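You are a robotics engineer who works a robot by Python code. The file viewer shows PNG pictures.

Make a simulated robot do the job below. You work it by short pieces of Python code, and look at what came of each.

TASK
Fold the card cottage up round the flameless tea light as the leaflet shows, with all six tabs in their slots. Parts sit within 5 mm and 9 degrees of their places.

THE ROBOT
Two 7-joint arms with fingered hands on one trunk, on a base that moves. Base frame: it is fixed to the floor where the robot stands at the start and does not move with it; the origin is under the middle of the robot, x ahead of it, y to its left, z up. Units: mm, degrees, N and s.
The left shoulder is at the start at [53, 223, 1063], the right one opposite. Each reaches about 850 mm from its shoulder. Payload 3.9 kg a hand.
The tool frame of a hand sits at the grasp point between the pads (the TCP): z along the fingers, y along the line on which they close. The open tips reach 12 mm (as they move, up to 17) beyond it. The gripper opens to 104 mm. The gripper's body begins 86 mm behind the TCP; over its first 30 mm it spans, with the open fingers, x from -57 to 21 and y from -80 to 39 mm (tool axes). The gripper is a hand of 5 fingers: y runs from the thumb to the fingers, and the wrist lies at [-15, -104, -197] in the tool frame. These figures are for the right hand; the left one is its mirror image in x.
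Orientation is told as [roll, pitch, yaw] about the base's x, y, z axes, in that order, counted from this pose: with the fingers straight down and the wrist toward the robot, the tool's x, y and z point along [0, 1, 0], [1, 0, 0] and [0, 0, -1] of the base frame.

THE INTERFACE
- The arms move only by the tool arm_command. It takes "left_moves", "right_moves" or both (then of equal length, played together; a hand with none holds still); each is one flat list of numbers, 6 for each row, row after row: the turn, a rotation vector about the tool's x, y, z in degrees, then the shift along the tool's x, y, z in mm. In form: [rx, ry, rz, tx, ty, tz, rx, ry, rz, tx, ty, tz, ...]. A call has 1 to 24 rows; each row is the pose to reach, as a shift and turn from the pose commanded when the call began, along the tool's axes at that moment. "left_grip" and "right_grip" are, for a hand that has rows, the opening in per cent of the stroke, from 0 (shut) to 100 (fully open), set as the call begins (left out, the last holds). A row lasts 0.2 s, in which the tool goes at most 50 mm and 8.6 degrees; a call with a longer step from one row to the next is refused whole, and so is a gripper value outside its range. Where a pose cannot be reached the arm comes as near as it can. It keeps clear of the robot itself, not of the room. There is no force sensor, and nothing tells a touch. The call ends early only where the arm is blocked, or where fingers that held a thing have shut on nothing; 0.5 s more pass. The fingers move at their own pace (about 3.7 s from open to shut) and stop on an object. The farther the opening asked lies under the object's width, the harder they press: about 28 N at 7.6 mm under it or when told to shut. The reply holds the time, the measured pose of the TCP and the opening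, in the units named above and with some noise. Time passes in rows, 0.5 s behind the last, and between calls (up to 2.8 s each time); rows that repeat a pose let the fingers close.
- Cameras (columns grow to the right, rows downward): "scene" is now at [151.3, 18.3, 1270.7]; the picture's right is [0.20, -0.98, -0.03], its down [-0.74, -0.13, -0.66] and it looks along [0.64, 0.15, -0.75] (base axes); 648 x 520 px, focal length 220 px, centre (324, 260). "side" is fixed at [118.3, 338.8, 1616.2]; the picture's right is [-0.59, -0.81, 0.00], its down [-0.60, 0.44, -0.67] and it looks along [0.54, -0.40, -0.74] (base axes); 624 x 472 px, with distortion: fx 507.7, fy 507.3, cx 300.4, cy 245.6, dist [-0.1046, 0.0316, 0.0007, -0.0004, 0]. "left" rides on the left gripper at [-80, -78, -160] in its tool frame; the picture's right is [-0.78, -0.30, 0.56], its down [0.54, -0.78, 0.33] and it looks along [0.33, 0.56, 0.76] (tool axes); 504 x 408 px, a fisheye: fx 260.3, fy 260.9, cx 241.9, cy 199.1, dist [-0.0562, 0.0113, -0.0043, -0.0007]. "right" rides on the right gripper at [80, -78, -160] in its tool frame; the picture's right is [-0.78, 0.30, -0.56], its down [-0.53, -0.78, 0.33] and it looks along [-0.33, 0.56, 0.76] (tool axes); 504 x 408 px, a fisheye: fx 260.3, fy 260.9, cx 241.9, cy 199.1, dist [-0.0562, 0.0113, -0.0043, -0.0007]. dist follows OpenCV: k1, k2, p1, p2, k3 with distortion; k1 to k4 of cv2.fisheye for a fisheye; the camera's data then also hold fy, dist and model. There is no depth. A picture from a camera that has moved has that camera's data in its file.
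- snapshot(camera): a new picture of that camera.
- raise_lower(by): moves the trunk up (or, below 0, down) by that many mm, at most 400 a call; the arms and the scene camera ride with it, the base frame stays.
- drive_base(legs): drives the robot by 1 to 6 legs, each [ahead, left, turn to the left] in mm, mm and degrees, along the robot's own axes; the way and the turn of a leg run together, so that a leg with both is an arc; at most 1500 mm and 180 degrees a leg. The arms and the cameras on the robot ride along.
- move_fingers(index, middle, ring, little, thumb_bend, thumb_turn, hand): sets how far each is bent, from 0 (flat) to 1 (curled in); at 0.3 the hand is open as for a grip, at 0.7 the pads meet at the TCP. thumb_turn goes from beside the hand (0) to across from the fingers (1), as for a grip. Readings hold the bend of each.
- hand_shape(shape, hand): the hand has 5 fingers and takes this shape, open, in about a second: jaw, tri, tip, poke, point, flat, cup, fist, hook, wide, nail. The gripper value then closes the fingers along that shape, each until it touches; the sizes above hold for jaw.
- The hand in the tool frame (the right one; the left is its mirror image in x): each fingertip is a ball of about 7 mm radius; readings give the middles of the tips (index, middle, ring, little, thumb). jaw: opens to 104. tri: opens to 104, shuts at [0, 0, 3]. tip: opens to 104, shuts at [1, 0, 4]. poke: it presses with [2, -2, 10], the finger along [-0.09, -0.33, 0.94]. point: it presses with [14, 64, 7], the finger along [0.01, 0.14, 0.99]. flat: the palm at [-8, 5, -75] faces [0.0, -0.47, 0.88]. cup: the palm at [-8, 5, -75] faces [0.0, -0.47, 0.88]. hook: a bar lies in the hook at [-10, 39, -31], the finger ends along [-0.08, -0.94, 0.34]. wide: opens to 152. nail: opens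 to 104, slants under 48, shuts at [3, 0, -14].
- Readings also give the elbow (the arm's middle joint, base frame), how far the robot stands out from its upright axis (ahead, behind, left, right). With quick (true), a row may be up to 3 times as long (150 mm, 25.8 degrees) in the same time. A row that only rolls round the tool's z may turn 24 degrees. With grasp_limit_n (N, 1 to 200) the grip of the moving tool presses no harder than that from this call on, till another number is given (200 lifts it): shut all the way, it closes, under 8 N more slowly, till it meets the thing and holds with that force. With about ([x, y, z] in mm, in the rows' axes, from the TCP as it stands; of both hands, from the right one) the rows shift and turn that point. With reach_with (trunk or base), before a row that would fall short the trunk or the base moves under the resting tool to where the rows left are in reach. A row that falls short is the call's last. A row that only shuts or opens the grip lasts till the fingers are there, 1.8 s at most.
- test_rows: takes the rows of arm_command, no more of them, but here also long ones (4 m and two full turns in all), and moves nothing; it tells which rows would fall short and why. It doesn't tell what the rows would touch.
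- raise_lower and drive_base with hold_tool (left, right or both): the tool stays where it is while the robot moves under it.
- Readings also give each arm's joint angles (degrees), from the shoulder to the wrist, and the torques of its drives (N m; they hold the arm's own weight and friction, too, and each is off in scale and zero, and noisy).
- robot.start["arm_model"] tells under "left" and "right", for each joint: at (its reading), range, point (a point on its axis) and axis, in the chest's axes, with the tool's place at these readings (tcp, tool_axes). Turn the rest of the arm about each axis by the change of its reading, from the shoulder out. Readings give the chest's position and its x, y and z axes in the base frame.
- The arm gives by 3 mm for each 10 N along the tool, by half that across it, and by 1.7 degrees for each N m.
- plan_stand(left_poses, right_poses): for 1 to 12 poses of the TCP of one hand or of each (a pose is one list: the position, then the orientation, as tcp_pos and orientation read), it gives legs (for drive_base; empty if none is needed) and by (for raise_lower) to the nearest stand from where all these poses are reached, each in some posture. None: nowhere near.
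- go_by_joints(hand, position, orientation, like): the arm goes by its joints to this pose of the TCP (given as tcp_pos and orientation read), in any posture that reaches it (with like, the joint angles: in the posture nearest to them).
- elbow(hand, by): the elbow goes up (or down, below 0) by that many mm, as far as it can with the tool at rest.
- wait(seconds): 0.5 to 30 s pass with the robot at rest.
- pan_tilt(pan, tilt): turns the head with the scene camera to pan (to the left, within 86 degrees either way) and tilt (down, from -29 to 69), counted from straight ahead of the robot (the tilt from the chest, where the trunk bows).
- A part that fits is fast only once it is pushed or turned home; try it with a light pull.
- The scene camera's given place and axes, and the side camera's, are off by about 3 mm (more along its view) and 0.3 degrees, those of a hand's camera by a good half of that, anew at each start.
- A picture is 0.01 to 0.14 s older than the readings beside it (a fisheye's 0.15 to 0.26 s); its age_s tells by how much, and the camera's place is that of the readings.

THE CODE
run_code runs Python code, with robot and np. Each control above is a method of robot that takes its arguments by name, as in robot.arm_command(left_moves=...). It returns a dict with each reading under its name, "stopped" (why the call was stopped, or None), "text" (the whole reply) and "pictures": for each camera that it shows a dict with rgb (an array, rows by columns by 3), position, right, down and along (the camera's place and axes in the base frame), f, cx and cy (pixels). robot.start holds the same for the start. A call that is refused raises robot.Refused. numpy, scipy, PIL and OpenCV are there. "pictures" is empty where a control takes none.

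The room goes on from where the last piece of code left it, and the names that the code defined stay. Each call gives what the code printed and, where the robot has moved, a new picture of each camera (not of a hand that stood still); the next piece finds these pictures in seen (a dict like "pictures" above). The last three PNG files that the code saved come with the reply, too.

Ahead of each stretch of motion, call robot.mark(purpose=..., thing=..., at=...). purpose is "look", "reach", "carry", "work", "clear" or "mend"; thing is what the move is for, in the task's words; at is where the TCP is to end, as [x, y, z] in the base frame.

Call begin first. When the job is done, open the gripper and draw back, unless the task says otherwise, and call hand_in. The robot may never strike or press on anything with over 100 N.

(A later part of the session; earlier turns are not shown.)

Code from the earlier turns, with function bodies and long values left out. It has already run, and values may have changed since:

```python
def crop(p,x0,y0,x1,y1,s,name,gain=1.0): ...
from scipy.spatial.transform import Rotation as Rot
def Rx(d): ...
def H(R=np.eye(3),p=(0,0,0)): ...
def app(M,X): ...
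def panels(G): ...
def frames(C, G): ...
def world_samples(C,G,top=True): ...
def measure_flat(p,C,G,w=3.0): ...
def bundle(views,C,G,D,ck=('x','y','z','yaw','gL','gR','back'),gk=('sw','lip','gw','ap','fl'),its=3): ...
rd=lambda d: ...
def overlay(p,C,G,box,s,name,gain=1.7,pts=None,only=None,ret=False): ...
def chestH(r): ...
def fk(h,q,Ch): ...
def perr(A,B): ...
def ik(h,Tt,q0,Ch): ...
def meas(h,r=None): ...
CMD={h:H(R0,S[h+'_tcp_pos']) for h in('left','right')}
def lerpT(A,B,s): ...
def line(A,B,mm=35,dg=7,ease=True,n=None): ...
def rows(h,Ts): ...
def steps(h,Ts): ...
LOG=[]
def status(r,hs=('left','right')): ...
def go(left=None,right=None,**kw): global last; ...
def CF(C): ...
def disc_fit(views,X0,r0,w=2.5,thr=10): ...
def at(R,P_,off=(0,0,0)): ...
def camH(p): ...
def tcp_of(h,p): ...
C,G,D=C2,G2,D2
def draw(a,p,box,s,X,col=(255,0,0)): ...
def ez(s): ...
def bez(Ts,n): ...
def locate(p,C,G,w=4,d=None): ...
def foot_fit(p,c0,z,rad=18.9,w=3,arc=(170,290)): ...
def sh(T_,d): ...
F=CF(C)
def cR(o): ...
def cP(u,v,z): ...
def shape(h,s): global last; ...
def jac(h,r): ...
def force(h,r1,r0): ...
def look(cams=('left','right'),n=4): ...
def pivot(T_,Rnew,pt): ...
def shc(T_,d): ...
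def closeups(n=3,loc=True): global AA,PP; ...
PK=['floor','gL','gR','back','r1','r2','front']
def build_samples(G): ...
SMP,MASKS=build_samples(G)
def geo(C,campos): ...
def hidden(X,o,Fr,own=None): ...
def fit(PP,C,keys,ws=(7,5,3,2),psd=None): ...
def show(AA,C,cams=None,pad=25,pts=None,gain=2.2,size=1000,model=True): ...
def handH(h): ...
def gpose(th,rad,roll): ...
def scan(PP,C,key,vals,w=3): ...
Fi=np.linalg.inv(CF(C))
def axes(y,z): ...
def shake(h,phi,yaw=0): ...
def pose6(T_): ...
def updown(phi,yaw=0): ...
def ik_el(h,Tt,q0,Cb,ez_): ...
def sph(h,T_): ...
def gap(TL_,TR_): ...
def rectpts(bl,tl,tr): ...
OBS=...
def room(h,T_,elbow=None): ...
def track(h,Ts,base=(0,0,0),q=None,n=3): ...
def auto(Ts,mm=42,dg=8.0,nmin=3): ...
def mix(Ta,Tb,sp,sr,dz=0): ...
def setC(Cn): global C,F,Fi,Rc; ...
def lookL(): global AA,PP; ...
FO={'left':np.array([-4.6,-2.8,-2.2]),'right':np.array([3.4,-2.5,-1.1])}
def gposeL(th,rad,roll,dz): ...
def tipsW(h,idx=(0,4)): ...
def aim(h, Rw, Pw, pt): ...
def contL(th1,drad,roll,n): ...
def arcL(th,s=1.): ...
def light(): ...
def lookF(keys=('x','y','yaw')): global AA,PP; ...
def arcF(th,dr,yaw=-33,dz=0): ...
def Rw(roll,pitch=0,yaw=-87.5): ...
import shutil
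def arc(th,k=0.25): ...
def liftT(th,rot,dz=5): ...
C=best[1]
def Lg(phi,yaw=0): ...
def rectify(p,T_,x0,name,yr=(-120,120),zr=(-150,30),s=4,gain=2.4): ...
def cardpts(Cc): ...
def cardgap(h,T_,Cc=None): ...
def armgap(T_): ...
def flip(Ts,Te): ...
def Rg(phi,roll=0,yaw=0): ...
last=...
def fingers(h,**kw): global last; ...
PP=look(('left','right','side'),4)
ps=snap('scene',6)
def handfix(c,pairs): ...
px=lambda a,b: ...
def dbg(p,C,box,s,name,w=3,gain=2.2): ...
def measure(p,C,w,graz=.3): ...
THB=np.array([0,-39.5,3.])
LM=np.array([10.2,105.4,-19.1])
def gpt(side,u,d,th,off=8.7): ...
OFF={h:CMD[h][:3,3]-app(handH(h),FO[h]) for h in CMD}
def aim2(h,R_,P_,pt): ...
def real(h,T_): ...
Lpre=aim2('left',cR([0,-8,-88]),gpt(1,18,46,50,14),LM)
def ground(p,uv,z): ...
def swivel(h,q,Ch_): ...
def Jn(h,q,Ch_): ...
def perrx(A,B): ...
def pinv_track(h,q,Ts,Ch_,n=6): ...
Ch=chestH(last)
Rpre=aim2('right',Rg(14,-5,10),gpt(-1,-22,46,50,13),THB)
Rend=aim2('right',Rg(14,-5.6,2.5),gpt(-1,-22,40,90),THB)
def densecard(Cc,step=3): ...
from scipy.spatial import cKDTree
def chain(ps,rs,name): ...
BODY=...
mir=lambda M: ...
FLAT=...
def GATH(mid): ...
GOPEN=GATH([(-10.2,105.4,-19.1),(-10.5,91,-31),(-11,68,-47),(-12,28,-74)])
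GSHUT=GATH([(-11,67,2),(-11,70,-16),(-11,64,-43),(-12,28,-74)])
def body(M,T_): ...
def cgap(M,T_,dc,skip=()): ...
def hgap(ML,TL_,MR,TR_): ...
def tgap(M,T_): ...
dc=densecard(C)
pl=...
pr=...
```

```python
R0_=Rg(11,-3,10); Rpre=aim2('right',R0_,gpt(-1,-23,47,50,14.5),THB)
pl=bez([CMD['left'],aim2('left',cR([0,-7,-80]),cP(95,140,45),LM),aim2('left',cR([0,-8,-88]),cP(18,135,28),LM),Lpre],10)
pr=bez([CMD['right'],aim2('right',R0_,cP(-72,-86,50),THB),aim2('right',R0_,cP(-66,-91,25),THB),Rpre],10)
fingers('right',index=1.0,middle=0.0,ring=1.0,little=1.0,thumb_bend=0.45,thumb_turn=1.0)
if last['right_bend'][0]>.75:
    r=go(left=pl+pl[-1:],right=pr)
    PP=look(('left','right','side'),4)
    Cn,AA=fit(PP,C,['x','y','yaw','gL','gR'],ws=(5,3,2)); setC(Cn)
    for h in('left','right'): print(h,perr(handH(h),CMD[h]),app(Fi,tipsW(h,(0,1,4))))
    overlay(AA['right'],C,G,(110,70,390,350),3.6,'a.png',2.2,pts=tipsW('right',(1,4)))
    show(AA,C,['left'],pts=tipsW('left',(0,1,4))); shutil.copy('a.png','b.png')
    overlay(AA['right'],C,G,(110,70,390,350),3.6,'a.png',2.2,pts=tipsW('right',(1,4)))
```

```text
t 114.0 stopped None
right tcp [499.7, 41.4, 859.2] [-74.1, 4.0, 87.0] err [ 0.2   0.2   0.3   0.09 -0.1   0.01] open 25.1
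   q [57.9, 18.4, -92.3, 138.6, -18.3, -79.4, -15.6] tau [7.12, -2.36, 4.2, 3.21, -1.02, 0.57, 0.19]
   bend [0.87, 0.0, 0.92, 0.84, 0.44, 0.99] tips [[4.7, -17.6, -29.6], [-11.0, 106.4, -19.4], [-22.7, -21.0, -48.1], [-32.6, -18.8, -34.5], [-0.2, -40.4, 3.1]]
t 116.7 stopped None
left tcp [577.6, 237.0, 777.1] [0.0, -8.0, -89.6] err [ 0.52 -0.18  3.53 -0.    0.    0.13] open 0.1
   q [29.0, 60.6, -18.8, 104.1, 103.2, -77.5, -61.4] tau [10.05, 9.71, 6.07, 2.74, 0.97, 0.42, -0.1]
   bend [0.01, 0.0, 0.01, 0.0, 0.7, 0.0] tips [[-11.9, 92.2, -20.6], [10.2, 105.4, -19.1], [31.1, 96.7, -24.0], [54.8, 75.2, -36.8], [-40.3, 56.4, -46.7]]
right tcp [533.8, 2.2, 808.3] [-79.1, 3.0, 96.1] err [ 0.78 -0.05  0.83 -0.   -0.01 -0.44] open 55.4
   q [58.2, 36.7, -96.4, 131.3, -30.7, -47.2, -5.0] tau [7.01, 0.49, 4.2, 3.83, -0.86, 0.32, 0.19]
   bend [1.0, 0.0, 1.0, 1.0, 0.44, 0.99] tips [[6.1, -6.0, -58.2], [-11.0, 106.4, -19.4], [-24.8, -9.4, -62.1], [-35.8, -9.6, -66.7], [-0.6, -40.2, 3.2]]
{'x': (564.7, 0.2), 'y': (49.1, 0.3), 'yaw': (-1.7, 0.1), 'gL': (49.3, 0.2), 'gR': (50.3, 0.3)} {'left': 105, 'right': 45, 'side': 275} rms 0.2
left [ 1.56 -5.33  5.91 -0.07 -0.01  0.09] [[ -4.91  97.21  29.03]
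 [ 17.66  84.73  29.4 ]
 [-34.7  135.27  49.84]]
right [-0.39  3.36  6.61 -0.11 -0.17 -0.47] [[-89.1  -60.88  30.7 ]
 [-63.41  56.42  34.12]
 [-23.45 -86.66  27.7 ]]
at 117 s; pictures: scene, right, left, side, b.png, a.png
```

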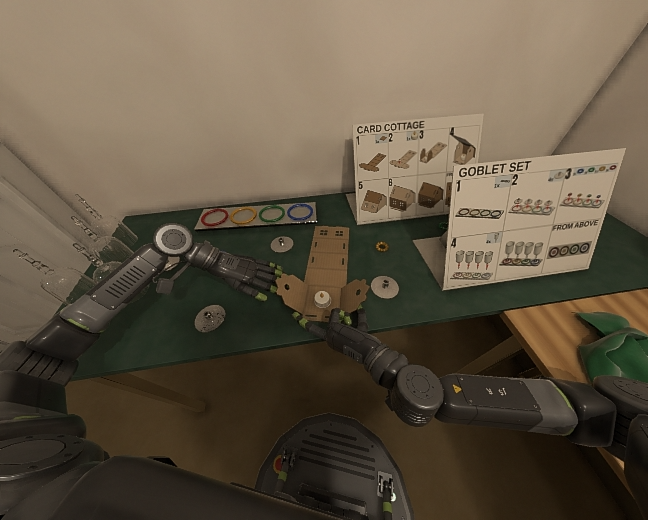

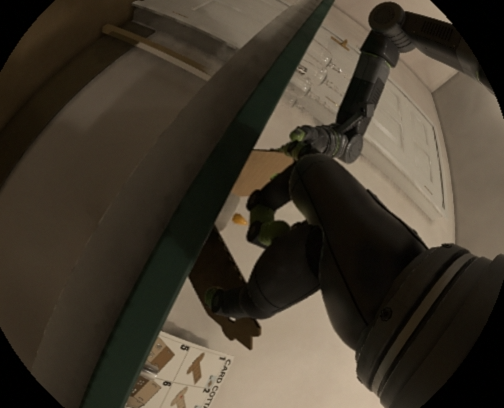

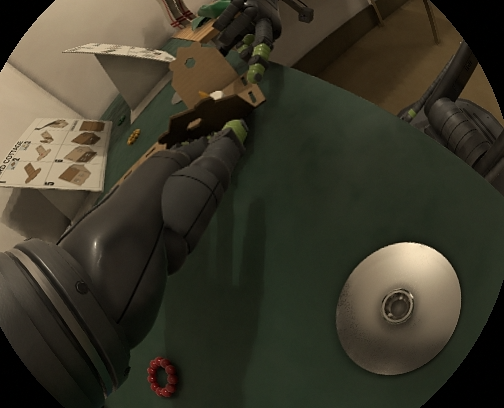

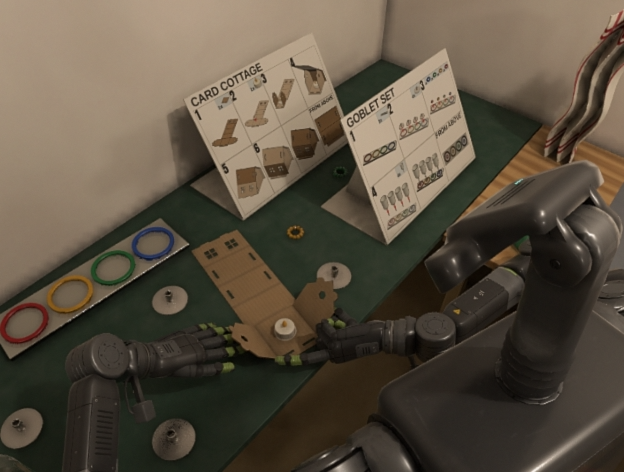

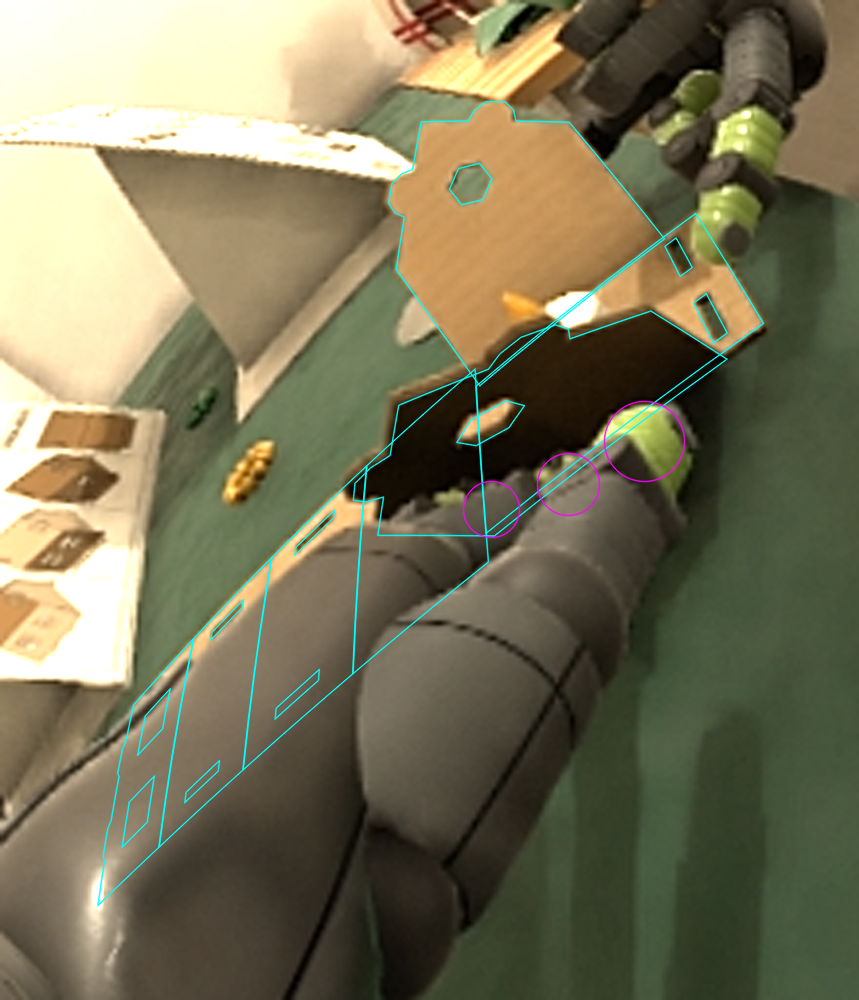

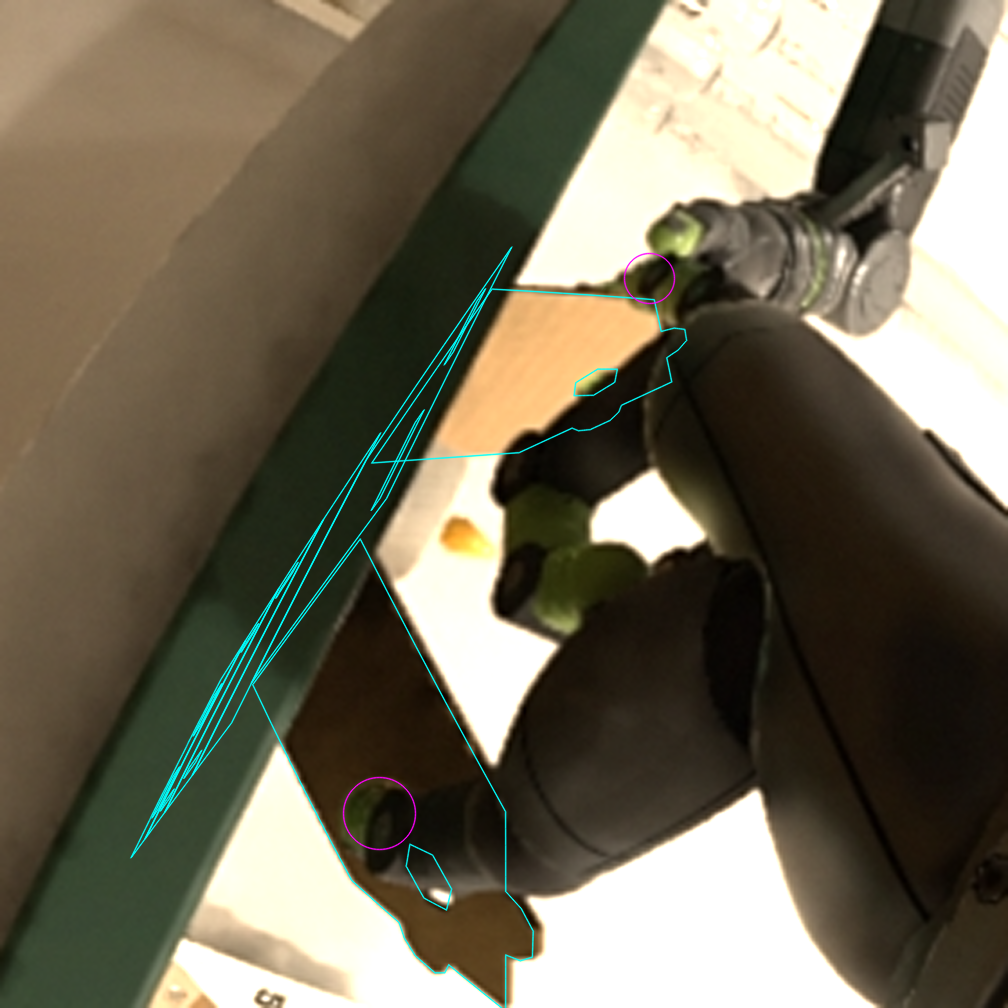

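```python
def fixoff(hs=('left','right')):
    for h in hs: OFF[h]=CMD[h][:3,3]-app(handH(h),FO[h])
fixoff(); THB=np.array([-.5,-40.2,3.2])
Ra=Rg(11,-3,10); Rb=Rg(12,-5.6,2.5); pl=[];pr=[]
for s in [0,.12,.28,.46,.64,.8,.92,.98,1]:
    R_=lerpT(H(Ra,[0,0,0]),H(Rb,[0,0,0]),s**1.3)[:3,:3]
    pr.append(aim2('right',R_,gpt(-1,-23+s,47-7*s,50+40*s),THB)); pl.append(aim2('left',cR([0,-8,-88]),gpt(1,16,47-7*s,50+37*s,9.5),LM))
for s,a,b in zip([0,.12,.28,.46,.64,.8,.92,.98,1],pl,pr):
    d_=densecard(dict(C,gL=50+37*s,gR=50+40*s)); print(cgap(GOPEN,real('right',b),d_,('thumb0','thumb1')),cgap(GOPEN,real('right',b),d_,('thumb0','thumb1','thumb2','idx1','idx2','idx0')),hgap(FLAT,real('left',a),GOPEN,real('right',b)))
robot.mark(purpose="work",thing="both gables of the card cottage",at=[float(x) for x in pr[-1][:3,3]])
r=go(left=pl+pl[-1:],right=pr)
def lookG(keys=('x','y','yaw','gL','gR'),ws=(7,5,3,2),keep=False):
    global PP,AA,C
    PP=look(('left','right','side','scene'),4)
    Cn,AA=fit(PP,C,list(keys),ws=ws); setC(Cn)
    for h in('left','right'): print(h,perr(handH(h),CMD[h]),app(Fi,tipsW(h,(1,4))).round(1).tolist())
    show(AA,Cn,['left','side'],pts=np.vstack([tipsW('left',(0,1,4)),tipsW('right',(1,4))]),size=900)
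    overlay(AA['right'],Cn,G,(130,70,410,350),3.2,'c.png',2.2,pts=tipsW('right',(1,4)))
    return Cn
C.update(gL=87,gR=89); lookG()
```

```text
(12.4, 'idx0', 'gR') (15.3, 'mid0', 'gL') (51, 'idx0', 'mid0')
(12.3, 'mid0', 'gL') (12.3, 'mid0', 'gL') (47, 'idx0', 'mid0')
(8.9, 'mid0', 'gL') (8.9, 'mid0', 'gL') (41, 'idx0', 'mid0')
(9.6, 'mid0', 'gL') (9.6, 'mid0', 'gL') (36, 'idx0', 'mid0')
(12.3, 'mid0', 'gL') (12.3, 'mid0', 'gL') (26, 'thumb0', 'mid0')
(12.4, 'thumb2', 'gR') (14.8, 'mid1', 'gL') (17, 'thumb0', 'mid0')
(12.2, 'thumb2', 'gR') (16.6, 'mid1', 'gL') (12, 'thumb0', 'mid0')
(12.1, 'thumb2', 'gR') (17.7, 'mid1', 'gL') (10, 'thumb0', 'mid0')
(12.1, 'thumb2', 'gR') (18.0, 'mid1', 'gL') (9, 'thumb0', 'mid0')
t 119.2 stopped None
left tcp [572.5, 207.3, 785.9] [0.0, -8.0, -89.5] err [-2.17 -1.05  2.16  0.    0.    0.2 ] open 0.1
   q [31.8, 58.5, -20.8, 107.7, 100.5, -77.1, -55.7] tau [10.56, 8.56, 5.44, 3.09, 0.99, 0.54, -0.07]
   bend [0.01, 0.02, 0.01, 0.0, 0.7, 0.0] tips [[-11.8, 93.8, -21.1], [10.8, 102.3, -13.2], [31.1, 96.7, -24.0], [54.8, 75.2, -36.8], [-40.3, 56.4, -46.7]]
right tcp [540.7, 35.3, 820.5] [-78.4, 5.3, 88.9] err [ 0.35 -1.15  2.3   0.29 -0.24 -0.16] open 55.5
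   q [58.9, 24.1, -95.9, 129.0, -25.3, -64.0, -10.2] tau [7.77, -1.54, 4.43, 3.56, -0.92, 0.5, 0.18]
   bend [1.0, 0.0, 1.0, 1.0, 0.41, 0.99] tips [[6.1, -6.0, -58.2], [-11.0, 106.4, -19.4], [-24.8, -9.4, -62.1], [-35.8, -9.6, -66.7], [0.0, -40.0, 4.4]]
{'x': (568.3, 0.3), 'y': (48.8, 0.3), 'yaw': (-4.1, 0.1), 'gL': (83.3, 0.3), 'gR': (84.7, 0.3)} {'left': 74, 'right': 17, 'side': 199, 'scene': 200} rms 0.26
left [ 1.29 -4.54  4.66 -0.17 -0.04  0.11] [[10.3, 59.6, 32.2], [-44.6, 105.7, 58.8]]
right [-0.74  1.04  6.53  0.44 -0.22 -0.27] [[-51.6, 90.1, 41.3], [-23.2, -55.8, 39.0]]
at 120 s; pictures: scene, right, left, side, a.png, b.png, c.png
```

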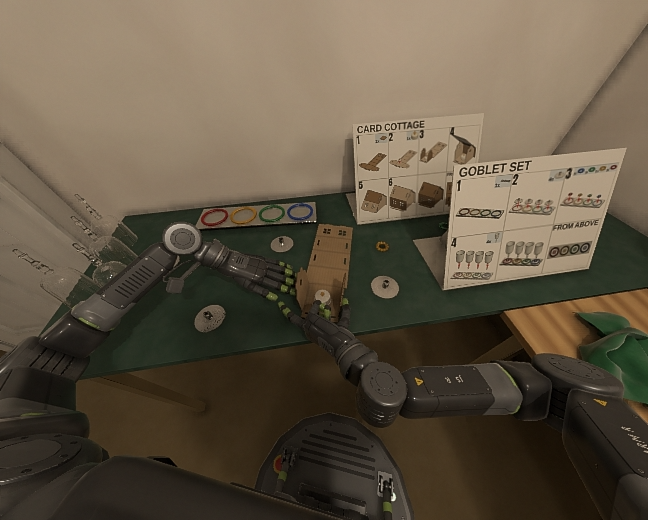

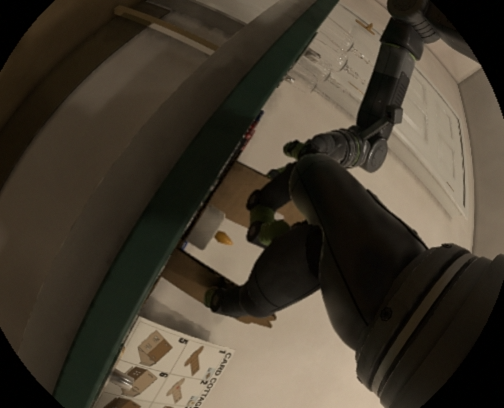

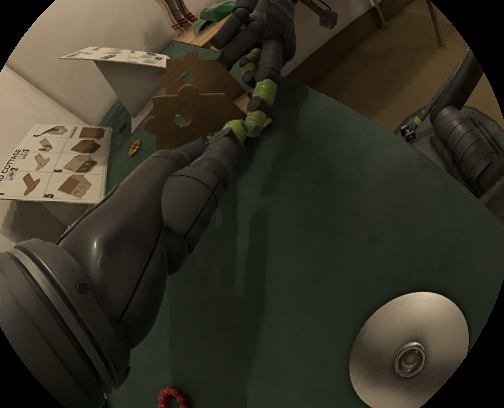

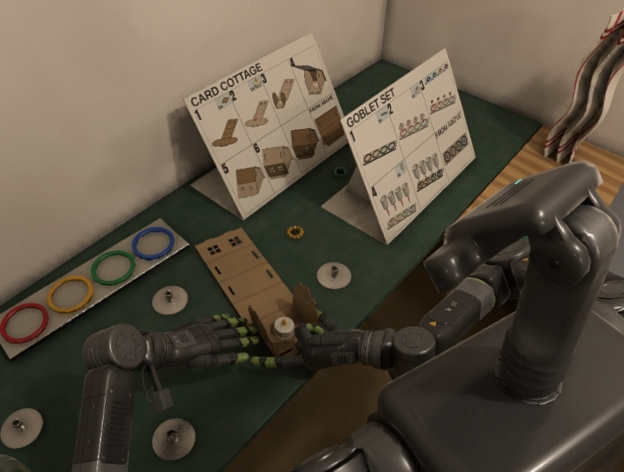

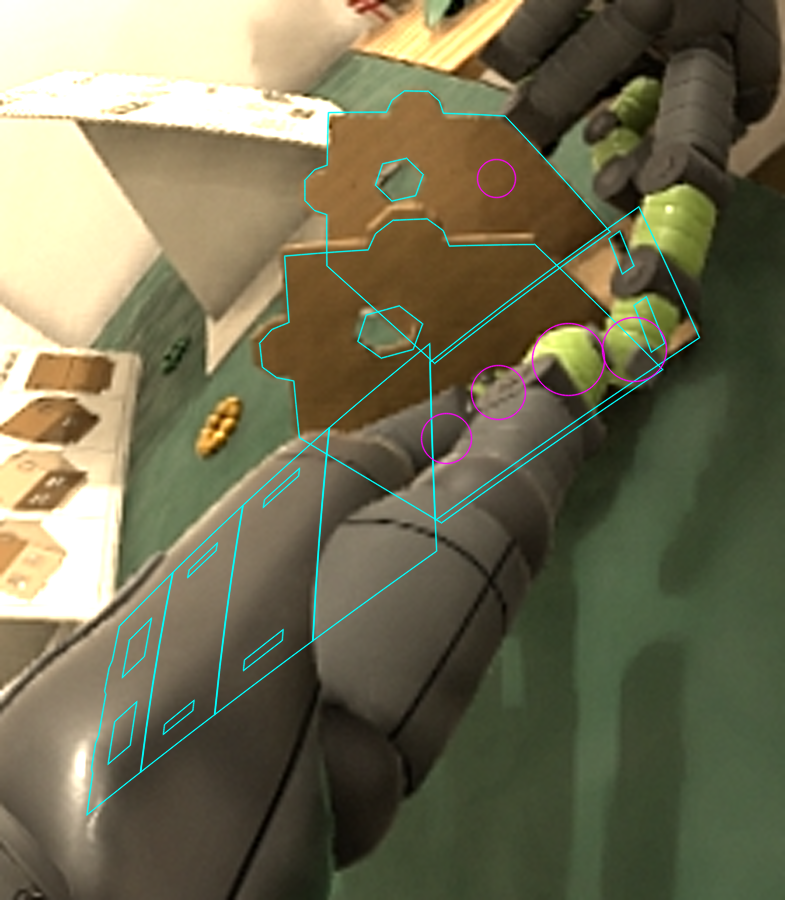

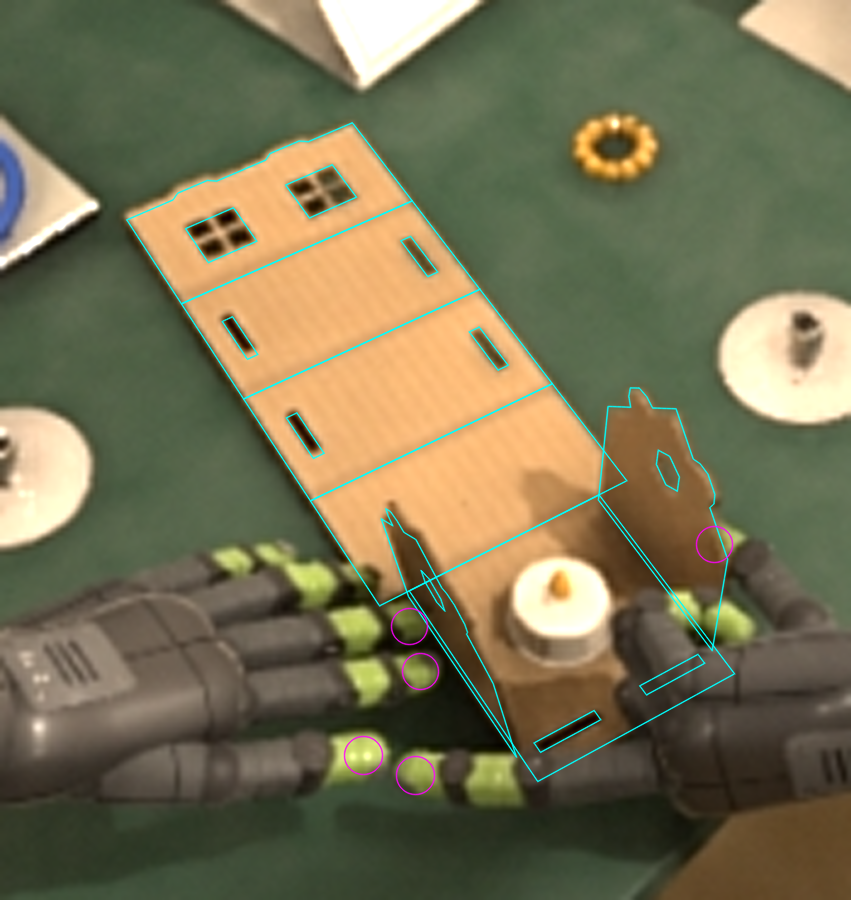

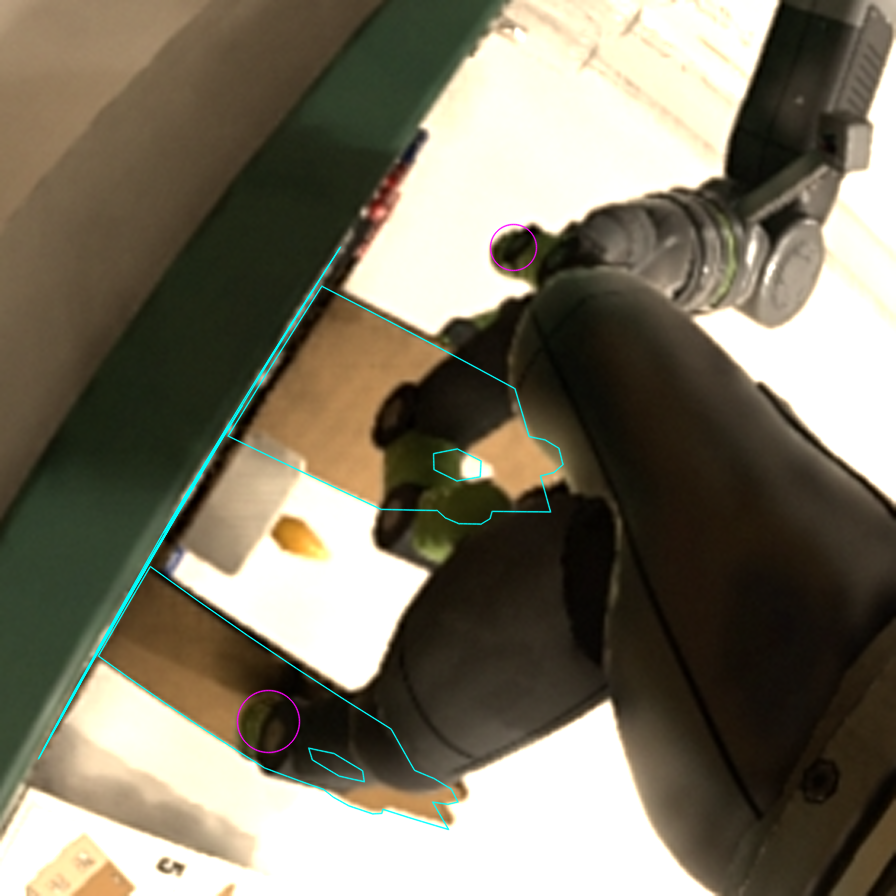

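```python
fingers('right',middle=0.262)
C.update(gL=88,gR=88,y=47); Cn=lookG(('x','y','yaw','gL','gR','z','roll','pitch'))
C['z']=785.57; setC(C)
```

```text
t 120.8 stopped None
right tcp [540.7, 35.3, 820.5] [-78.4, 5.3, 89.0] err [ 0.35 -1.15  2.3   0.29 -0.24 -0.06] open 55.5
   q [58.9, 24.1, -95.9, 129.0, -25.2, -64.0, -10.3] tau [8.21, -1.98, 4.49, 3.34, -0.9, 0.34, 0.17]
   bend [1.0, 0.25, 1.0, 1.0, 0.46, 0.99] tips [[6.1, -6.0, -58.2], [-10.6, 67.7, 1.9], [-24.8, -9.4, -62.1], [-35.8, -9.6, -66.7], [0.9, -41.1, 3.3]]
{'x': (567.6, 0.5), 'y': (48.9, 0.4), 'yaw': (-4.2, 0.1), 'gL': (84.1, 0.6), 'gR': (88.2, 0.3), 'z': (788.0, 0.8), 'roll': (3.8, 0.2), 'pitch': (-0.3, 0.1)} {'left': 77, 'right': 20, 'side': 192, 'scene': 158} rms 0.23
left [ 1.28 -4.72  3.66 -0.17  0.05  0.22] [[10.4, 56.7, 38.3], [-44.0, 105.3, 55.5]]
right [-1.01  1.26  7.62  0.47 -0.25 -0.18] [[-28.7, 52.3, 38.8], [-23.7, -56.9, 37.1]]
at 121 s; pictures: scene, side, a.png, b.png, c.png
```

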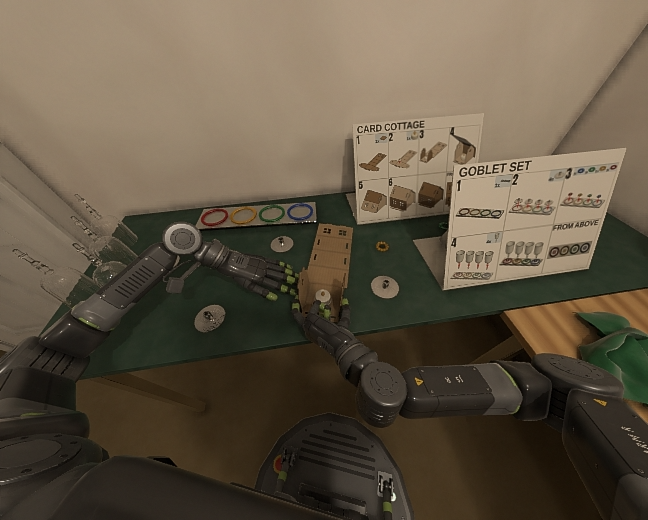

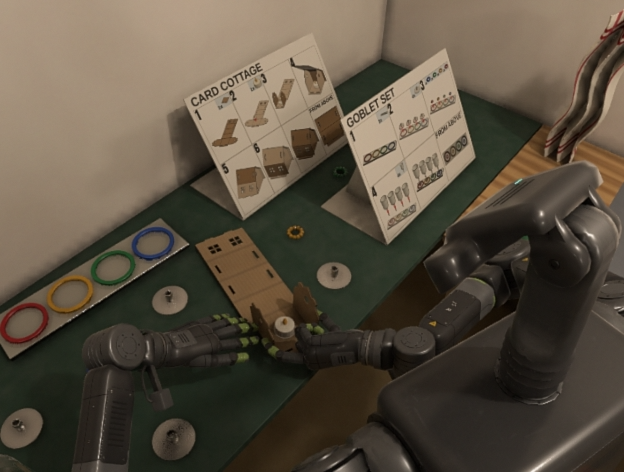

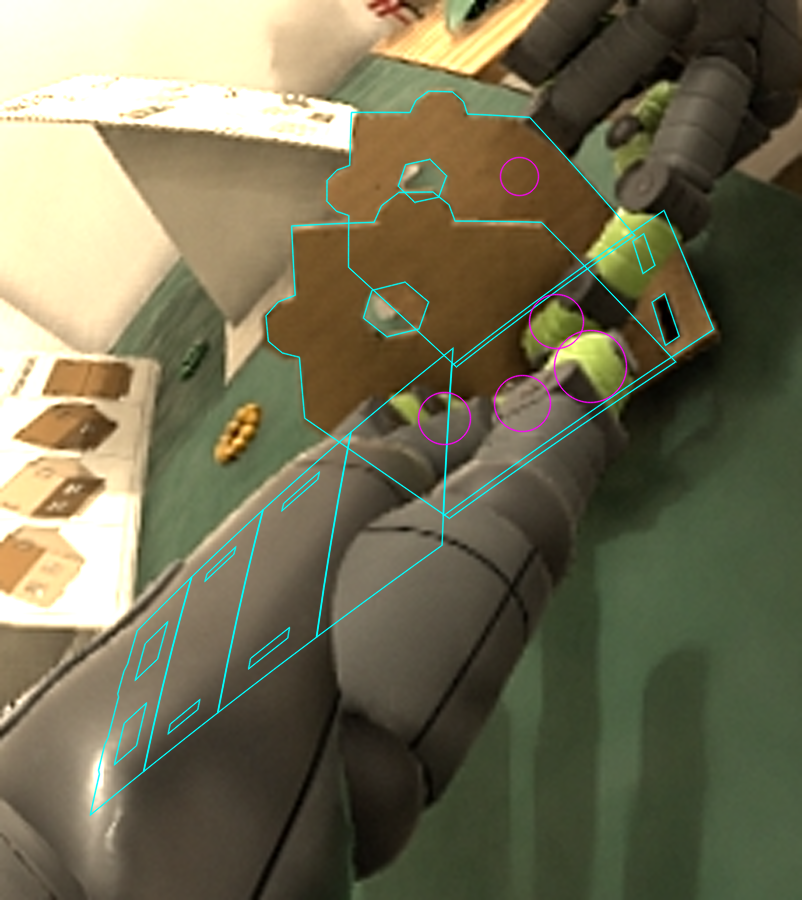

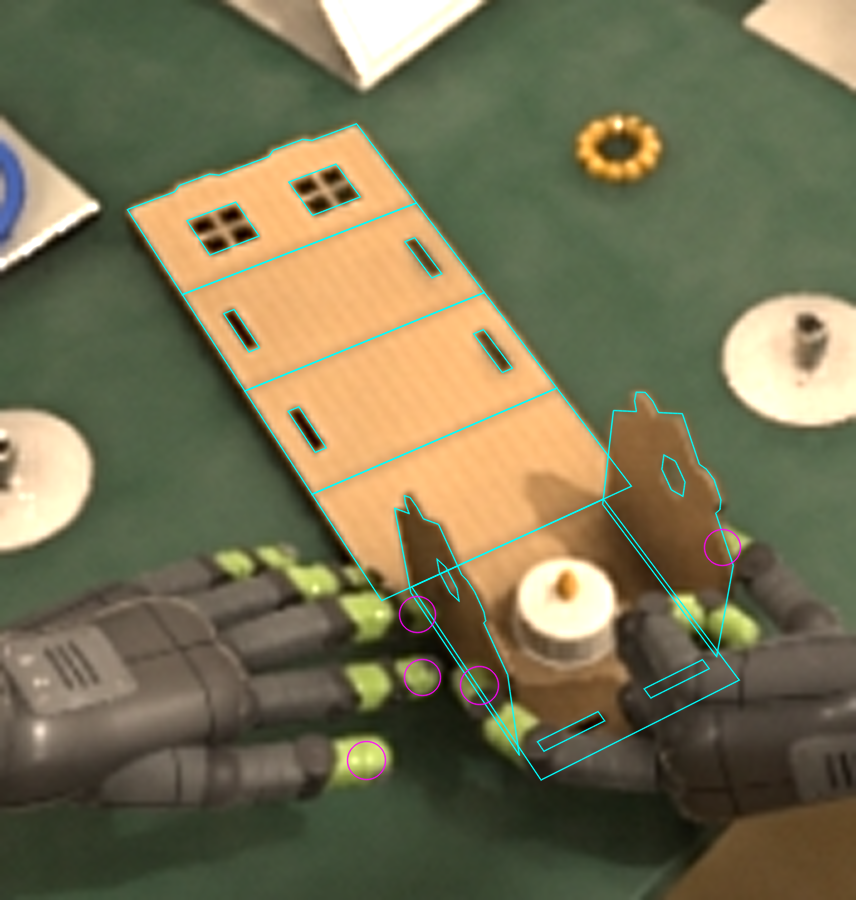

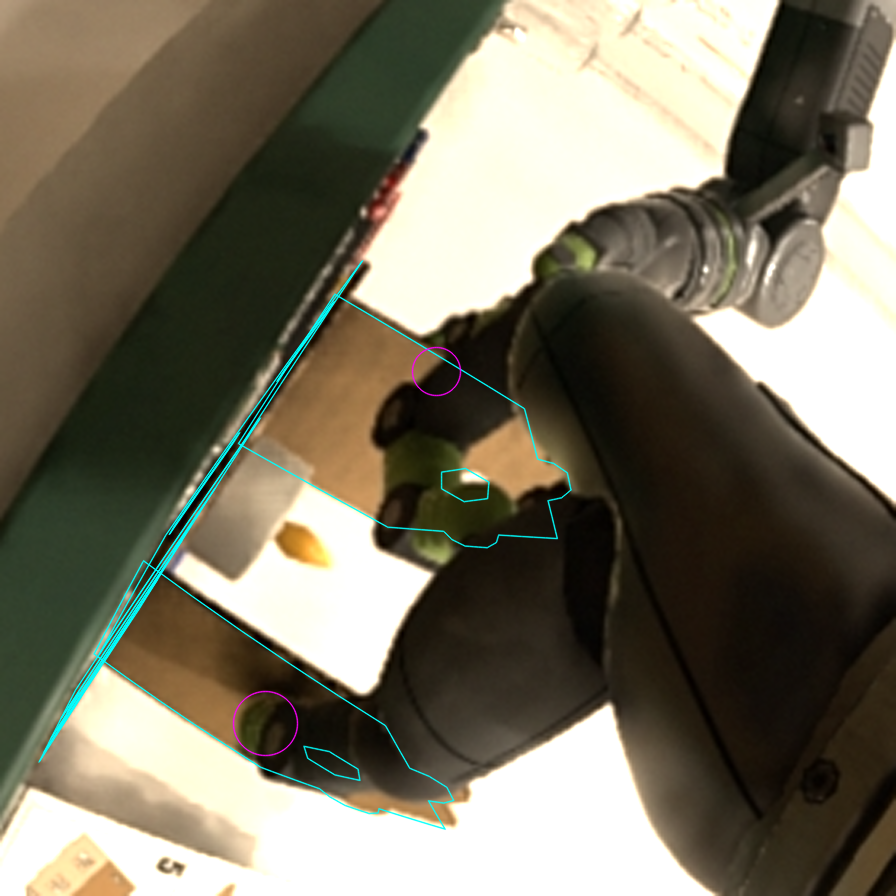

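```python
fixoff(); print(OFF)
def rock(T_,a): return F@H(np.eye(3),(0,-57.5,-1.2))@H(Rx(a),(0,0,0))@H(np.eye(3),(0,57.5,1.2))@Fi@T_
RG0=CMD['right'].copy()
Lin=aim2('left',cR([0,-10,-80]),cP(105,72,10),LM)
pl=bez([CMD['left'],aim2('left',cR([0,-8,-86]),cP(14,85,40),LM),aim2('left',cR([0,-9,-82]),cP(70,85,18),LM),Lin],8)
pr=[rock(RG0,7*s) for s in ez(np.arange(1,9)/8)]
dc=densecard(dict(C,roll=4,z=789))
for a,b in zip(pl,pr): print(cgap(FLAT,real('left',a),dc),tgap(FLAT,real('left',a)),tgap(GSHUT,real('right',b)),hgap(FLAT,real('left',a),GSHUT,real('right',b)))
for h,p_ in(('left',pl),('right',pr)):
    q=pinv_track(h,last[h+'_joint angles'],p_,Ch,2)[-1]; print(q.round(),fk(h,q,Ch)[1][3].round())
robot.mark(purpose="reach",thing="back wall and roof of the card cottage",at=[float(x) for x in Lin[:3,3]])
r=go(left=pl+pl[-1:],right=pr)
C.update(roll=10.5,z=795.5,y=C['y']-1.2); Cn=lookG(('x','y','yaw','gL','gR','z','roll','pitch'))
C['z']=785.57; setC(C)
```

```text
{'left': array([ 3.34,  1.68, -5.45]), 'right': array([ 2.82,  1.48, -4.75])}
(10.1, 'mid0', 'gL') (30, 'idx0', 92, 'thumb1') (24, 'idx1', 124, 'thumb0') (14, 'idx0', 'mid0')
(18.1, 'mid0', 'gL') (29, 'idx0', 91, 'thumb1') (25, 'idx1', 124, 'thumb0') (26, 'idx0', 'mid0')
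(24.1, 'mid0', 'gL') (24, 'idx0', 95, 'thumb1') (26, 'idx1', 123, 'thumb0') (41, 'idx0', 'mid0')
(20.3, 'mid0', 'back') (18, 'idx0', 91, 'lit0') (28, 'idx1', 123, 'thumb0') (60, 'idx0', 'mid0')
(16.0, 'mid0', 'back') (12, 'idx0', 73, 'lit0') (29, 'idx1', 122, 'thumb0') (73, 'thumb0', 'mid0')
(11.3, 'mid0', 'back') (7, 'idx0', 58, 'lit0') (30, 'idx1', 122, 'thumb0') (81, 'thumb0', 'mid0')
(7.6, 'mid0', 'back') (4, 'idx0', 49, 'lit0') (31, 'idx1', 121, 'thumb0') (87, 'thumb0', 'mid0')
(6.1, 'mid0', 'back') (3, 'idx0', 46, 'lit0') (31, 'idx1', 121, 'thumb0') (89, 'thumb0', 'mid0')
[ 42.  48. -26.  86.  96. -79. -63.] [377. 444. 884.]
[ 56.  27. -94. 129. -31. -59.  -4.] [ 356. -373.  858.]
t 122.8 stopped None
left tcp [661.8, 211.5, 754.4] [-0.2, -9.9, -83.9] err [ 1.04 -2.07  1.39  0.08  0.21  0.29] open 0.1
   q [42.0, 48.0, -25.4, 86.6, 95.7, -78.8, -62.4] tau [14.12, 7.53, 5.64, 4.22, 0.84, 0.47, -0.01]
   bend [0.01, 0.0, 0.01, 0.0, 0.7, 0.0] tips [[-11.9, 92.6, -20.9], [10.3, 106.1, -19.5], [31.1, 96.7, -24.0], [54.8, 75.2, -36.8], [-40.3, 56.4, -46.7]]
right tcp [540.9, 31.6, 823.5] [-78.5, -1.4, 88.9] err [ 0.88 -0.42  0.3   0.01  0.07 -0.17] open 55.4
   q [55.8, 26.6, -94.2, 129.3, -31.1, -59.4, -4.4] tau [7.14, -1.01, 4.21, 3.85, -1.04, 0.35, 0.16]
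   bend [1.0, 0.26, 1.0, 1.0, 0.47, 1.0] tips [[6.1, -6.0, -58.2], [-9.6, 65.3, 4.6], [-24.8, -9.4, -62.1], [-35.8, -9.6, -66.7], [-0.3, -41.4, 2.5]]
{'x': (567.9, 0.6), 'y': (47.9, 0.4), 'yaw': (-4.6, 0.1), 'gL': (87.9, 0.3), 'gR': (89.4, 0.4), 'z': (793.4, 0.8), 'roll': (9.0, 0.2), 'pitch': (-0.3, 0.1)} {'left': 18, 'right': 14, 'side': 249, 'scene': 150} rms 0.2
left [-0.67 -5.33  3.36  0.02  0.23 -0.05] [[102.4, 71.8, 2.2], [43.1, 115.6, 20.6]]
right [-1.64  2.19  3.07 -0.09 -0.01 -0.21] [[-27.4, 46.8, 39.7], [-24.9, -59.7, 28.6]]
at 123 s; pictures: scene, right, left, side, a.png, b.png, c.png
```

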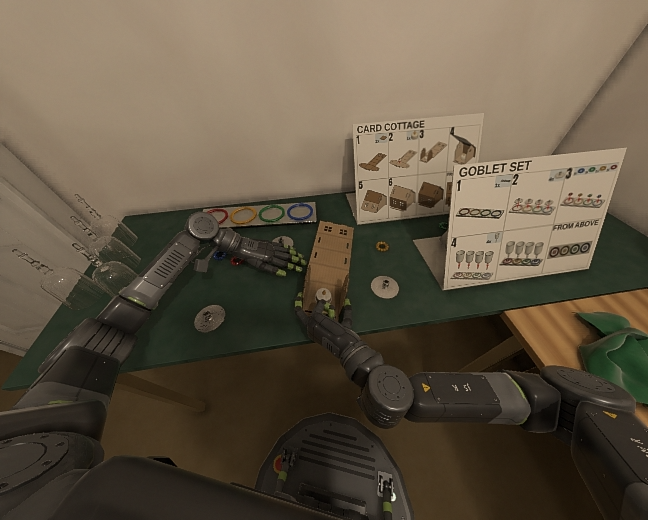

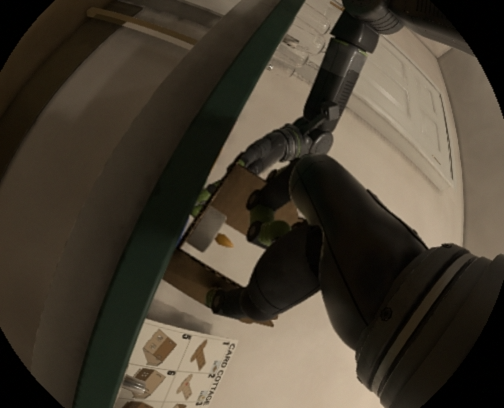

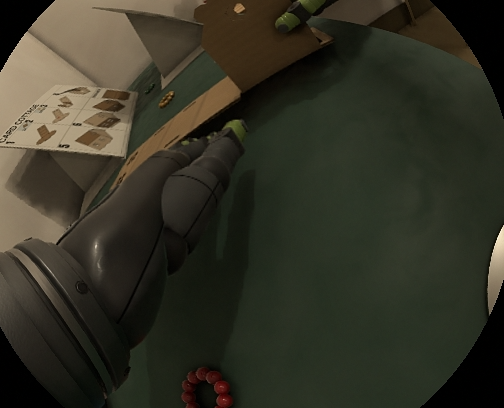

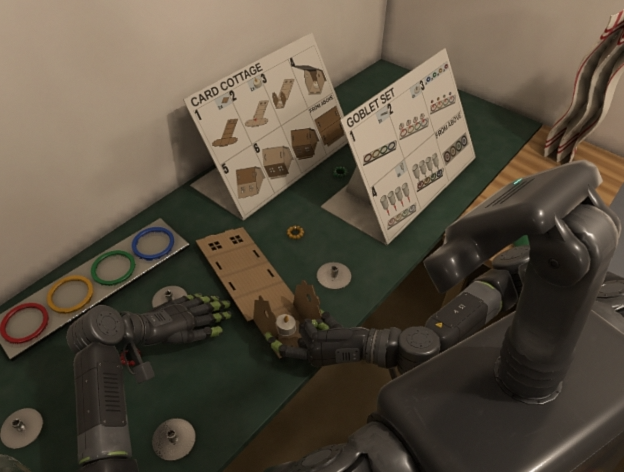

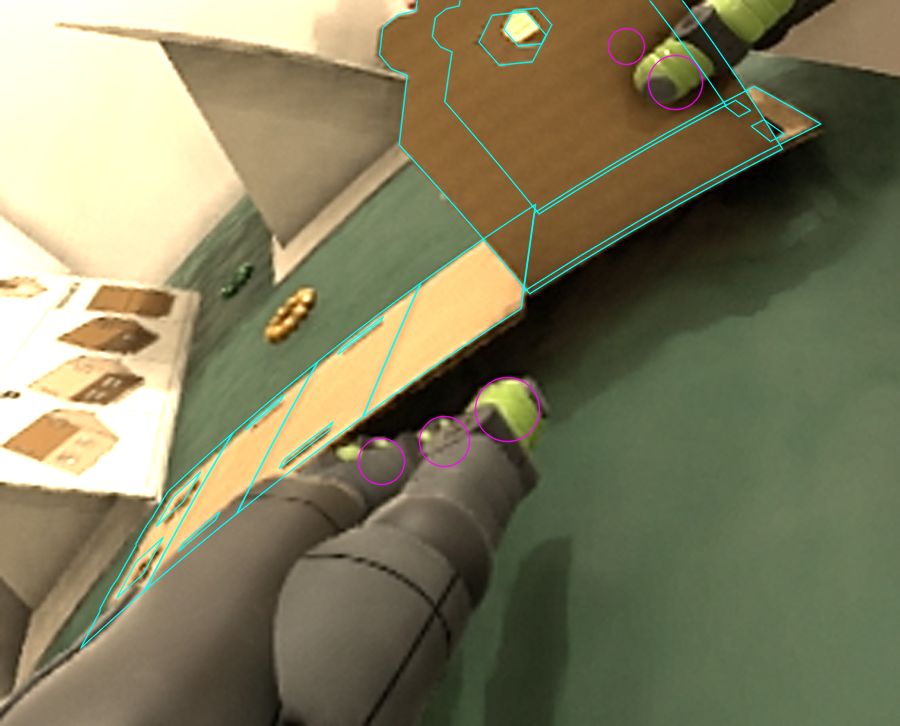

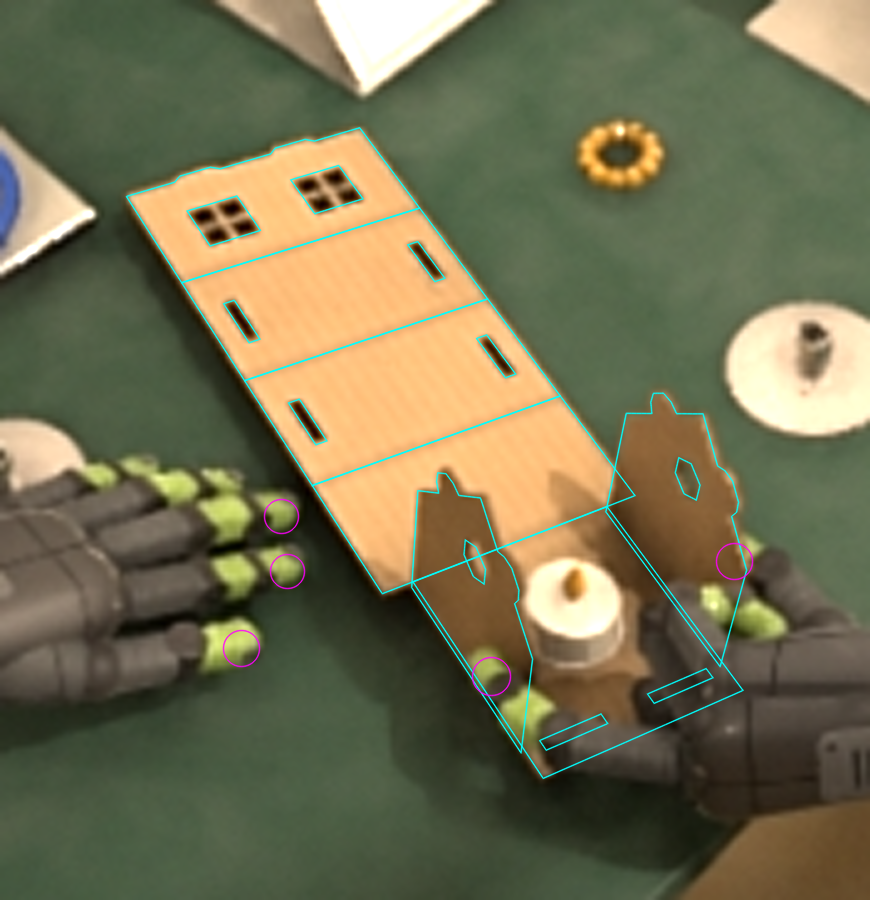

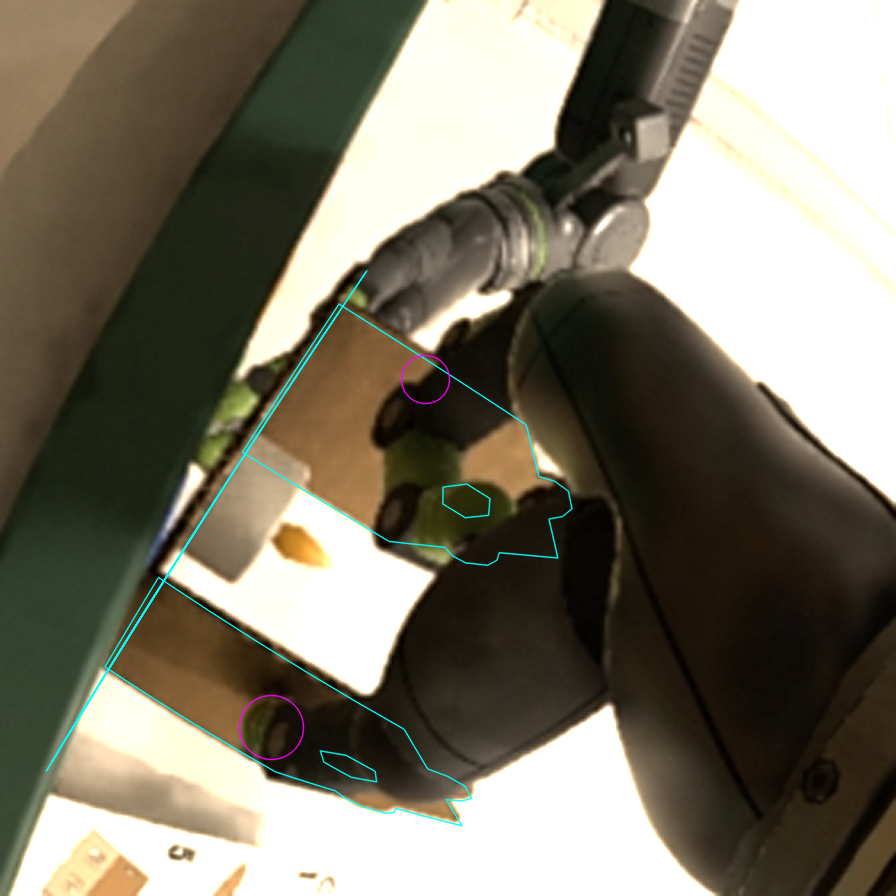

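```python
fixoff(); C['y']+=.7; setC(C); C.update(gL=89,gR=89)
IDX=np.array([-11.7,93.5,-20.7])
def underT(th,be,s,v,R_,clear=0.):
    Cc=dict(C,back=th,r1=be); Fr=frames(Cc,G)['r1']; d_=densecard(Cc,2); k=np.isin(d_[1],['back','r1','r2']); d_=(d_[0][k],d_[1][k]); off=45.
    for it in range(12):
        T_=at(R_,app(Fr,[s,v,-off]),IDX); g=cgap(FLAT,T_,d_,('thumb0','thumb1')); off-=(g[0]-clear)
    return T_,g,round(off,1),cgap(FLAT,T_,densecard(Cc),[m[2] for m in FLAT if 'thumb' not in m[2]])
ins=[at(cR([0,-10,-79]),cP(116,67,7.8),LM),at(cR([0,-10,-77]),cP(136,56,7.3),LM),at(cR([0,-11,-76]),cP(155,43,7.5),LM),at(cR([0,-13,-77]),cP(169,32,9),LM)]
key=[(15,5,50,38,-17,-80),(21,7,49,37,-21,-84),(28,9,47.5,36,-24,-89),(36,12,45.5,34,-25,-94),(45,15,43,33,-24,-97),(54,18,40.5,32,-22,-98),(62,21,38.5,32,-20,-98),(69,24,36.5,32,-18,-97),(75,27,35,32,-16,-96),(79,29,34,32,-15,-95),(81,30,33.5,32,-14.5,-95)]
up=[]
for th,be,s,v,pt,yw in key:
    T_,g,off,tg=underT(th,be,s,v,cR([0,pt,yw])); up.append(T_); print(th,g,off,tg,app(Fi,app(T_,IDX)).round(),tgap(FLAT,T_),hgap(FLAT,T_,GSHUT,real('right',RG0)))
dcr=densecard(dict(C,roll=11.5,z=796))
for T_ in ins: print(cgap(FLAT,T_,dcr),tgap(FLAT,T_),app(Fi,app(T_,IDX)).round())
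for q in pinv_track('left',last['left_joint angles'],ins+up,Ch,2)[1::2]: print(q.round(),fk('left',q,Ch)[1][3].round(),fk('left',q,Ch)[1][5].round())
print(OBS[np.linalg.norm(OBS[:,:2]-[761,195],axis=1)<10], OBS[np.linalg.norm(OBS[:,:2]-[685,312],axis=1)<25])
```

```text
15 (0.0, 'idx0', 'r1') 19.8 (9.5, 'thumb0', 'r1') [156.  38.  14.] (7, 'idx0', 10, 'palmL0') (136, 'thumb0', 'mid0')
21 (-0.0, 'idx0', 'r1') 17.4 (12.4, 'thumb0', 'r1') [151.  37.  29.] (22, 'idx0', 16, 'palmL0') (135, 'thumb0', 'mid0')
28 (-0.0, 'idx0', 'r1') 14.7 (15.3, 'thumb0', 'r1') [144.  36.  45.] (38, 'idx0', 26, 'palmL0') (132, 'thumb0', 'mid0')
36 (0.0, 'idx0', 'r1') 12.0 (16.8, 'thumb0', 'r1') [132.  34.  61.] (54, 'idx0', 40, 'palmL0') (127, 'thumb0', 'mid0')
45 (-0.0, 'idx0', 'r1') 9.6 (18.1, 'thumb0', 'r1') [116.  33.  75.] (68, 'idx0', 56, 'palmL0') (119, 'thumb0', 'mid0')
54 (0.0, 'idx0', 'r1') 8.6 (17.9, 'thumb0', 'r1') [100.  32.  84.] (78, 'idx0', 72, 'palmL0') (109, 'thumb0', 'mid0')
62 (0.0, 'idx0', 'r1') 8.6 (17.2, 'thumb0', 'r1') [85. 32. 90.] (83, 'idx0', 86, 'palmL0') (101, 'thumb0', 'mid0')
69 (-0.0, 'idx0', 'r1') 8.5 (15.9, 'thumb0', 'r1') [72. 32. 93.] (86, 'idx0', 98, 'palmL0') (92, 'thumb0', 'mid0')
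75 (0.0, 'idx0', 'r1') 8.5 (14.1, 'thumb0', 'r1') [61. 32. 94.] (87, 'idx0', 109, 'palmL0') (85, 'thumb0', 'mid0')
79 (-0.0, 'idx0', 'r1') 8.5 (12.7, 'thumb0', 'r1') [53. 32. 94.] (87, 'idx0', 115, 'palmL0') (80, 'thumb0', 'mid0')
81 (-0.0, 'idx0', 'r1') 8.5 (12.0, 'thumb0', 'r1') [49. 32. 94.] (87, 'idx0', 118, 'palmL0') (78, 'thumb0', 'mid0')
(8.9, 'mid0', 'r1') (0, 'idx0', 39, 'lit1') [92. 75.  7.]
(3.9, 'mid0', 'r1') (0, 'idx0', 30, 'lit1') [112.  63.   7.]
(-2.5, 'mid0', 'r1') (0, 'idx0', 19, 'palmL0') [131.  49.   7.]
(-8.1, 'mid0', 'r1') (1, 'idx0', 14, 'palmL0') [145.  39.   8.]
[ 46.  44. -27.  83.  92. -77. -60.] [395. 425. 881.] [678. 329. 932.]
[ 50.  38. -29.  75.  92. -77. -63.] [420. 395. 877.] [708. 310. 921.]
[ 55.  33. -27.  61.  99. -83. -77.] [444. 368. 883.] [742. 322. 909.]
[ 61.  30. -28.  53. 103. -93. -84.] [466. 350. 901.] [766. 319. 923.]
[ 60.  33. -28.  63. 103. -96. -78.] [458. 367. 903.] [750. 310. 960.]
[ 56.  38. -28.  76. 103. -94. -70.] [439. 392. 899.] [717. 307. 985.]
[ 53.  42. -27.  85. 102. -92. -64.] [423. 411. 897.] [689. 305. 999.]
[[761. 195. 810.]] []
at 123 s; pictures: none, as the robot has not moved
```

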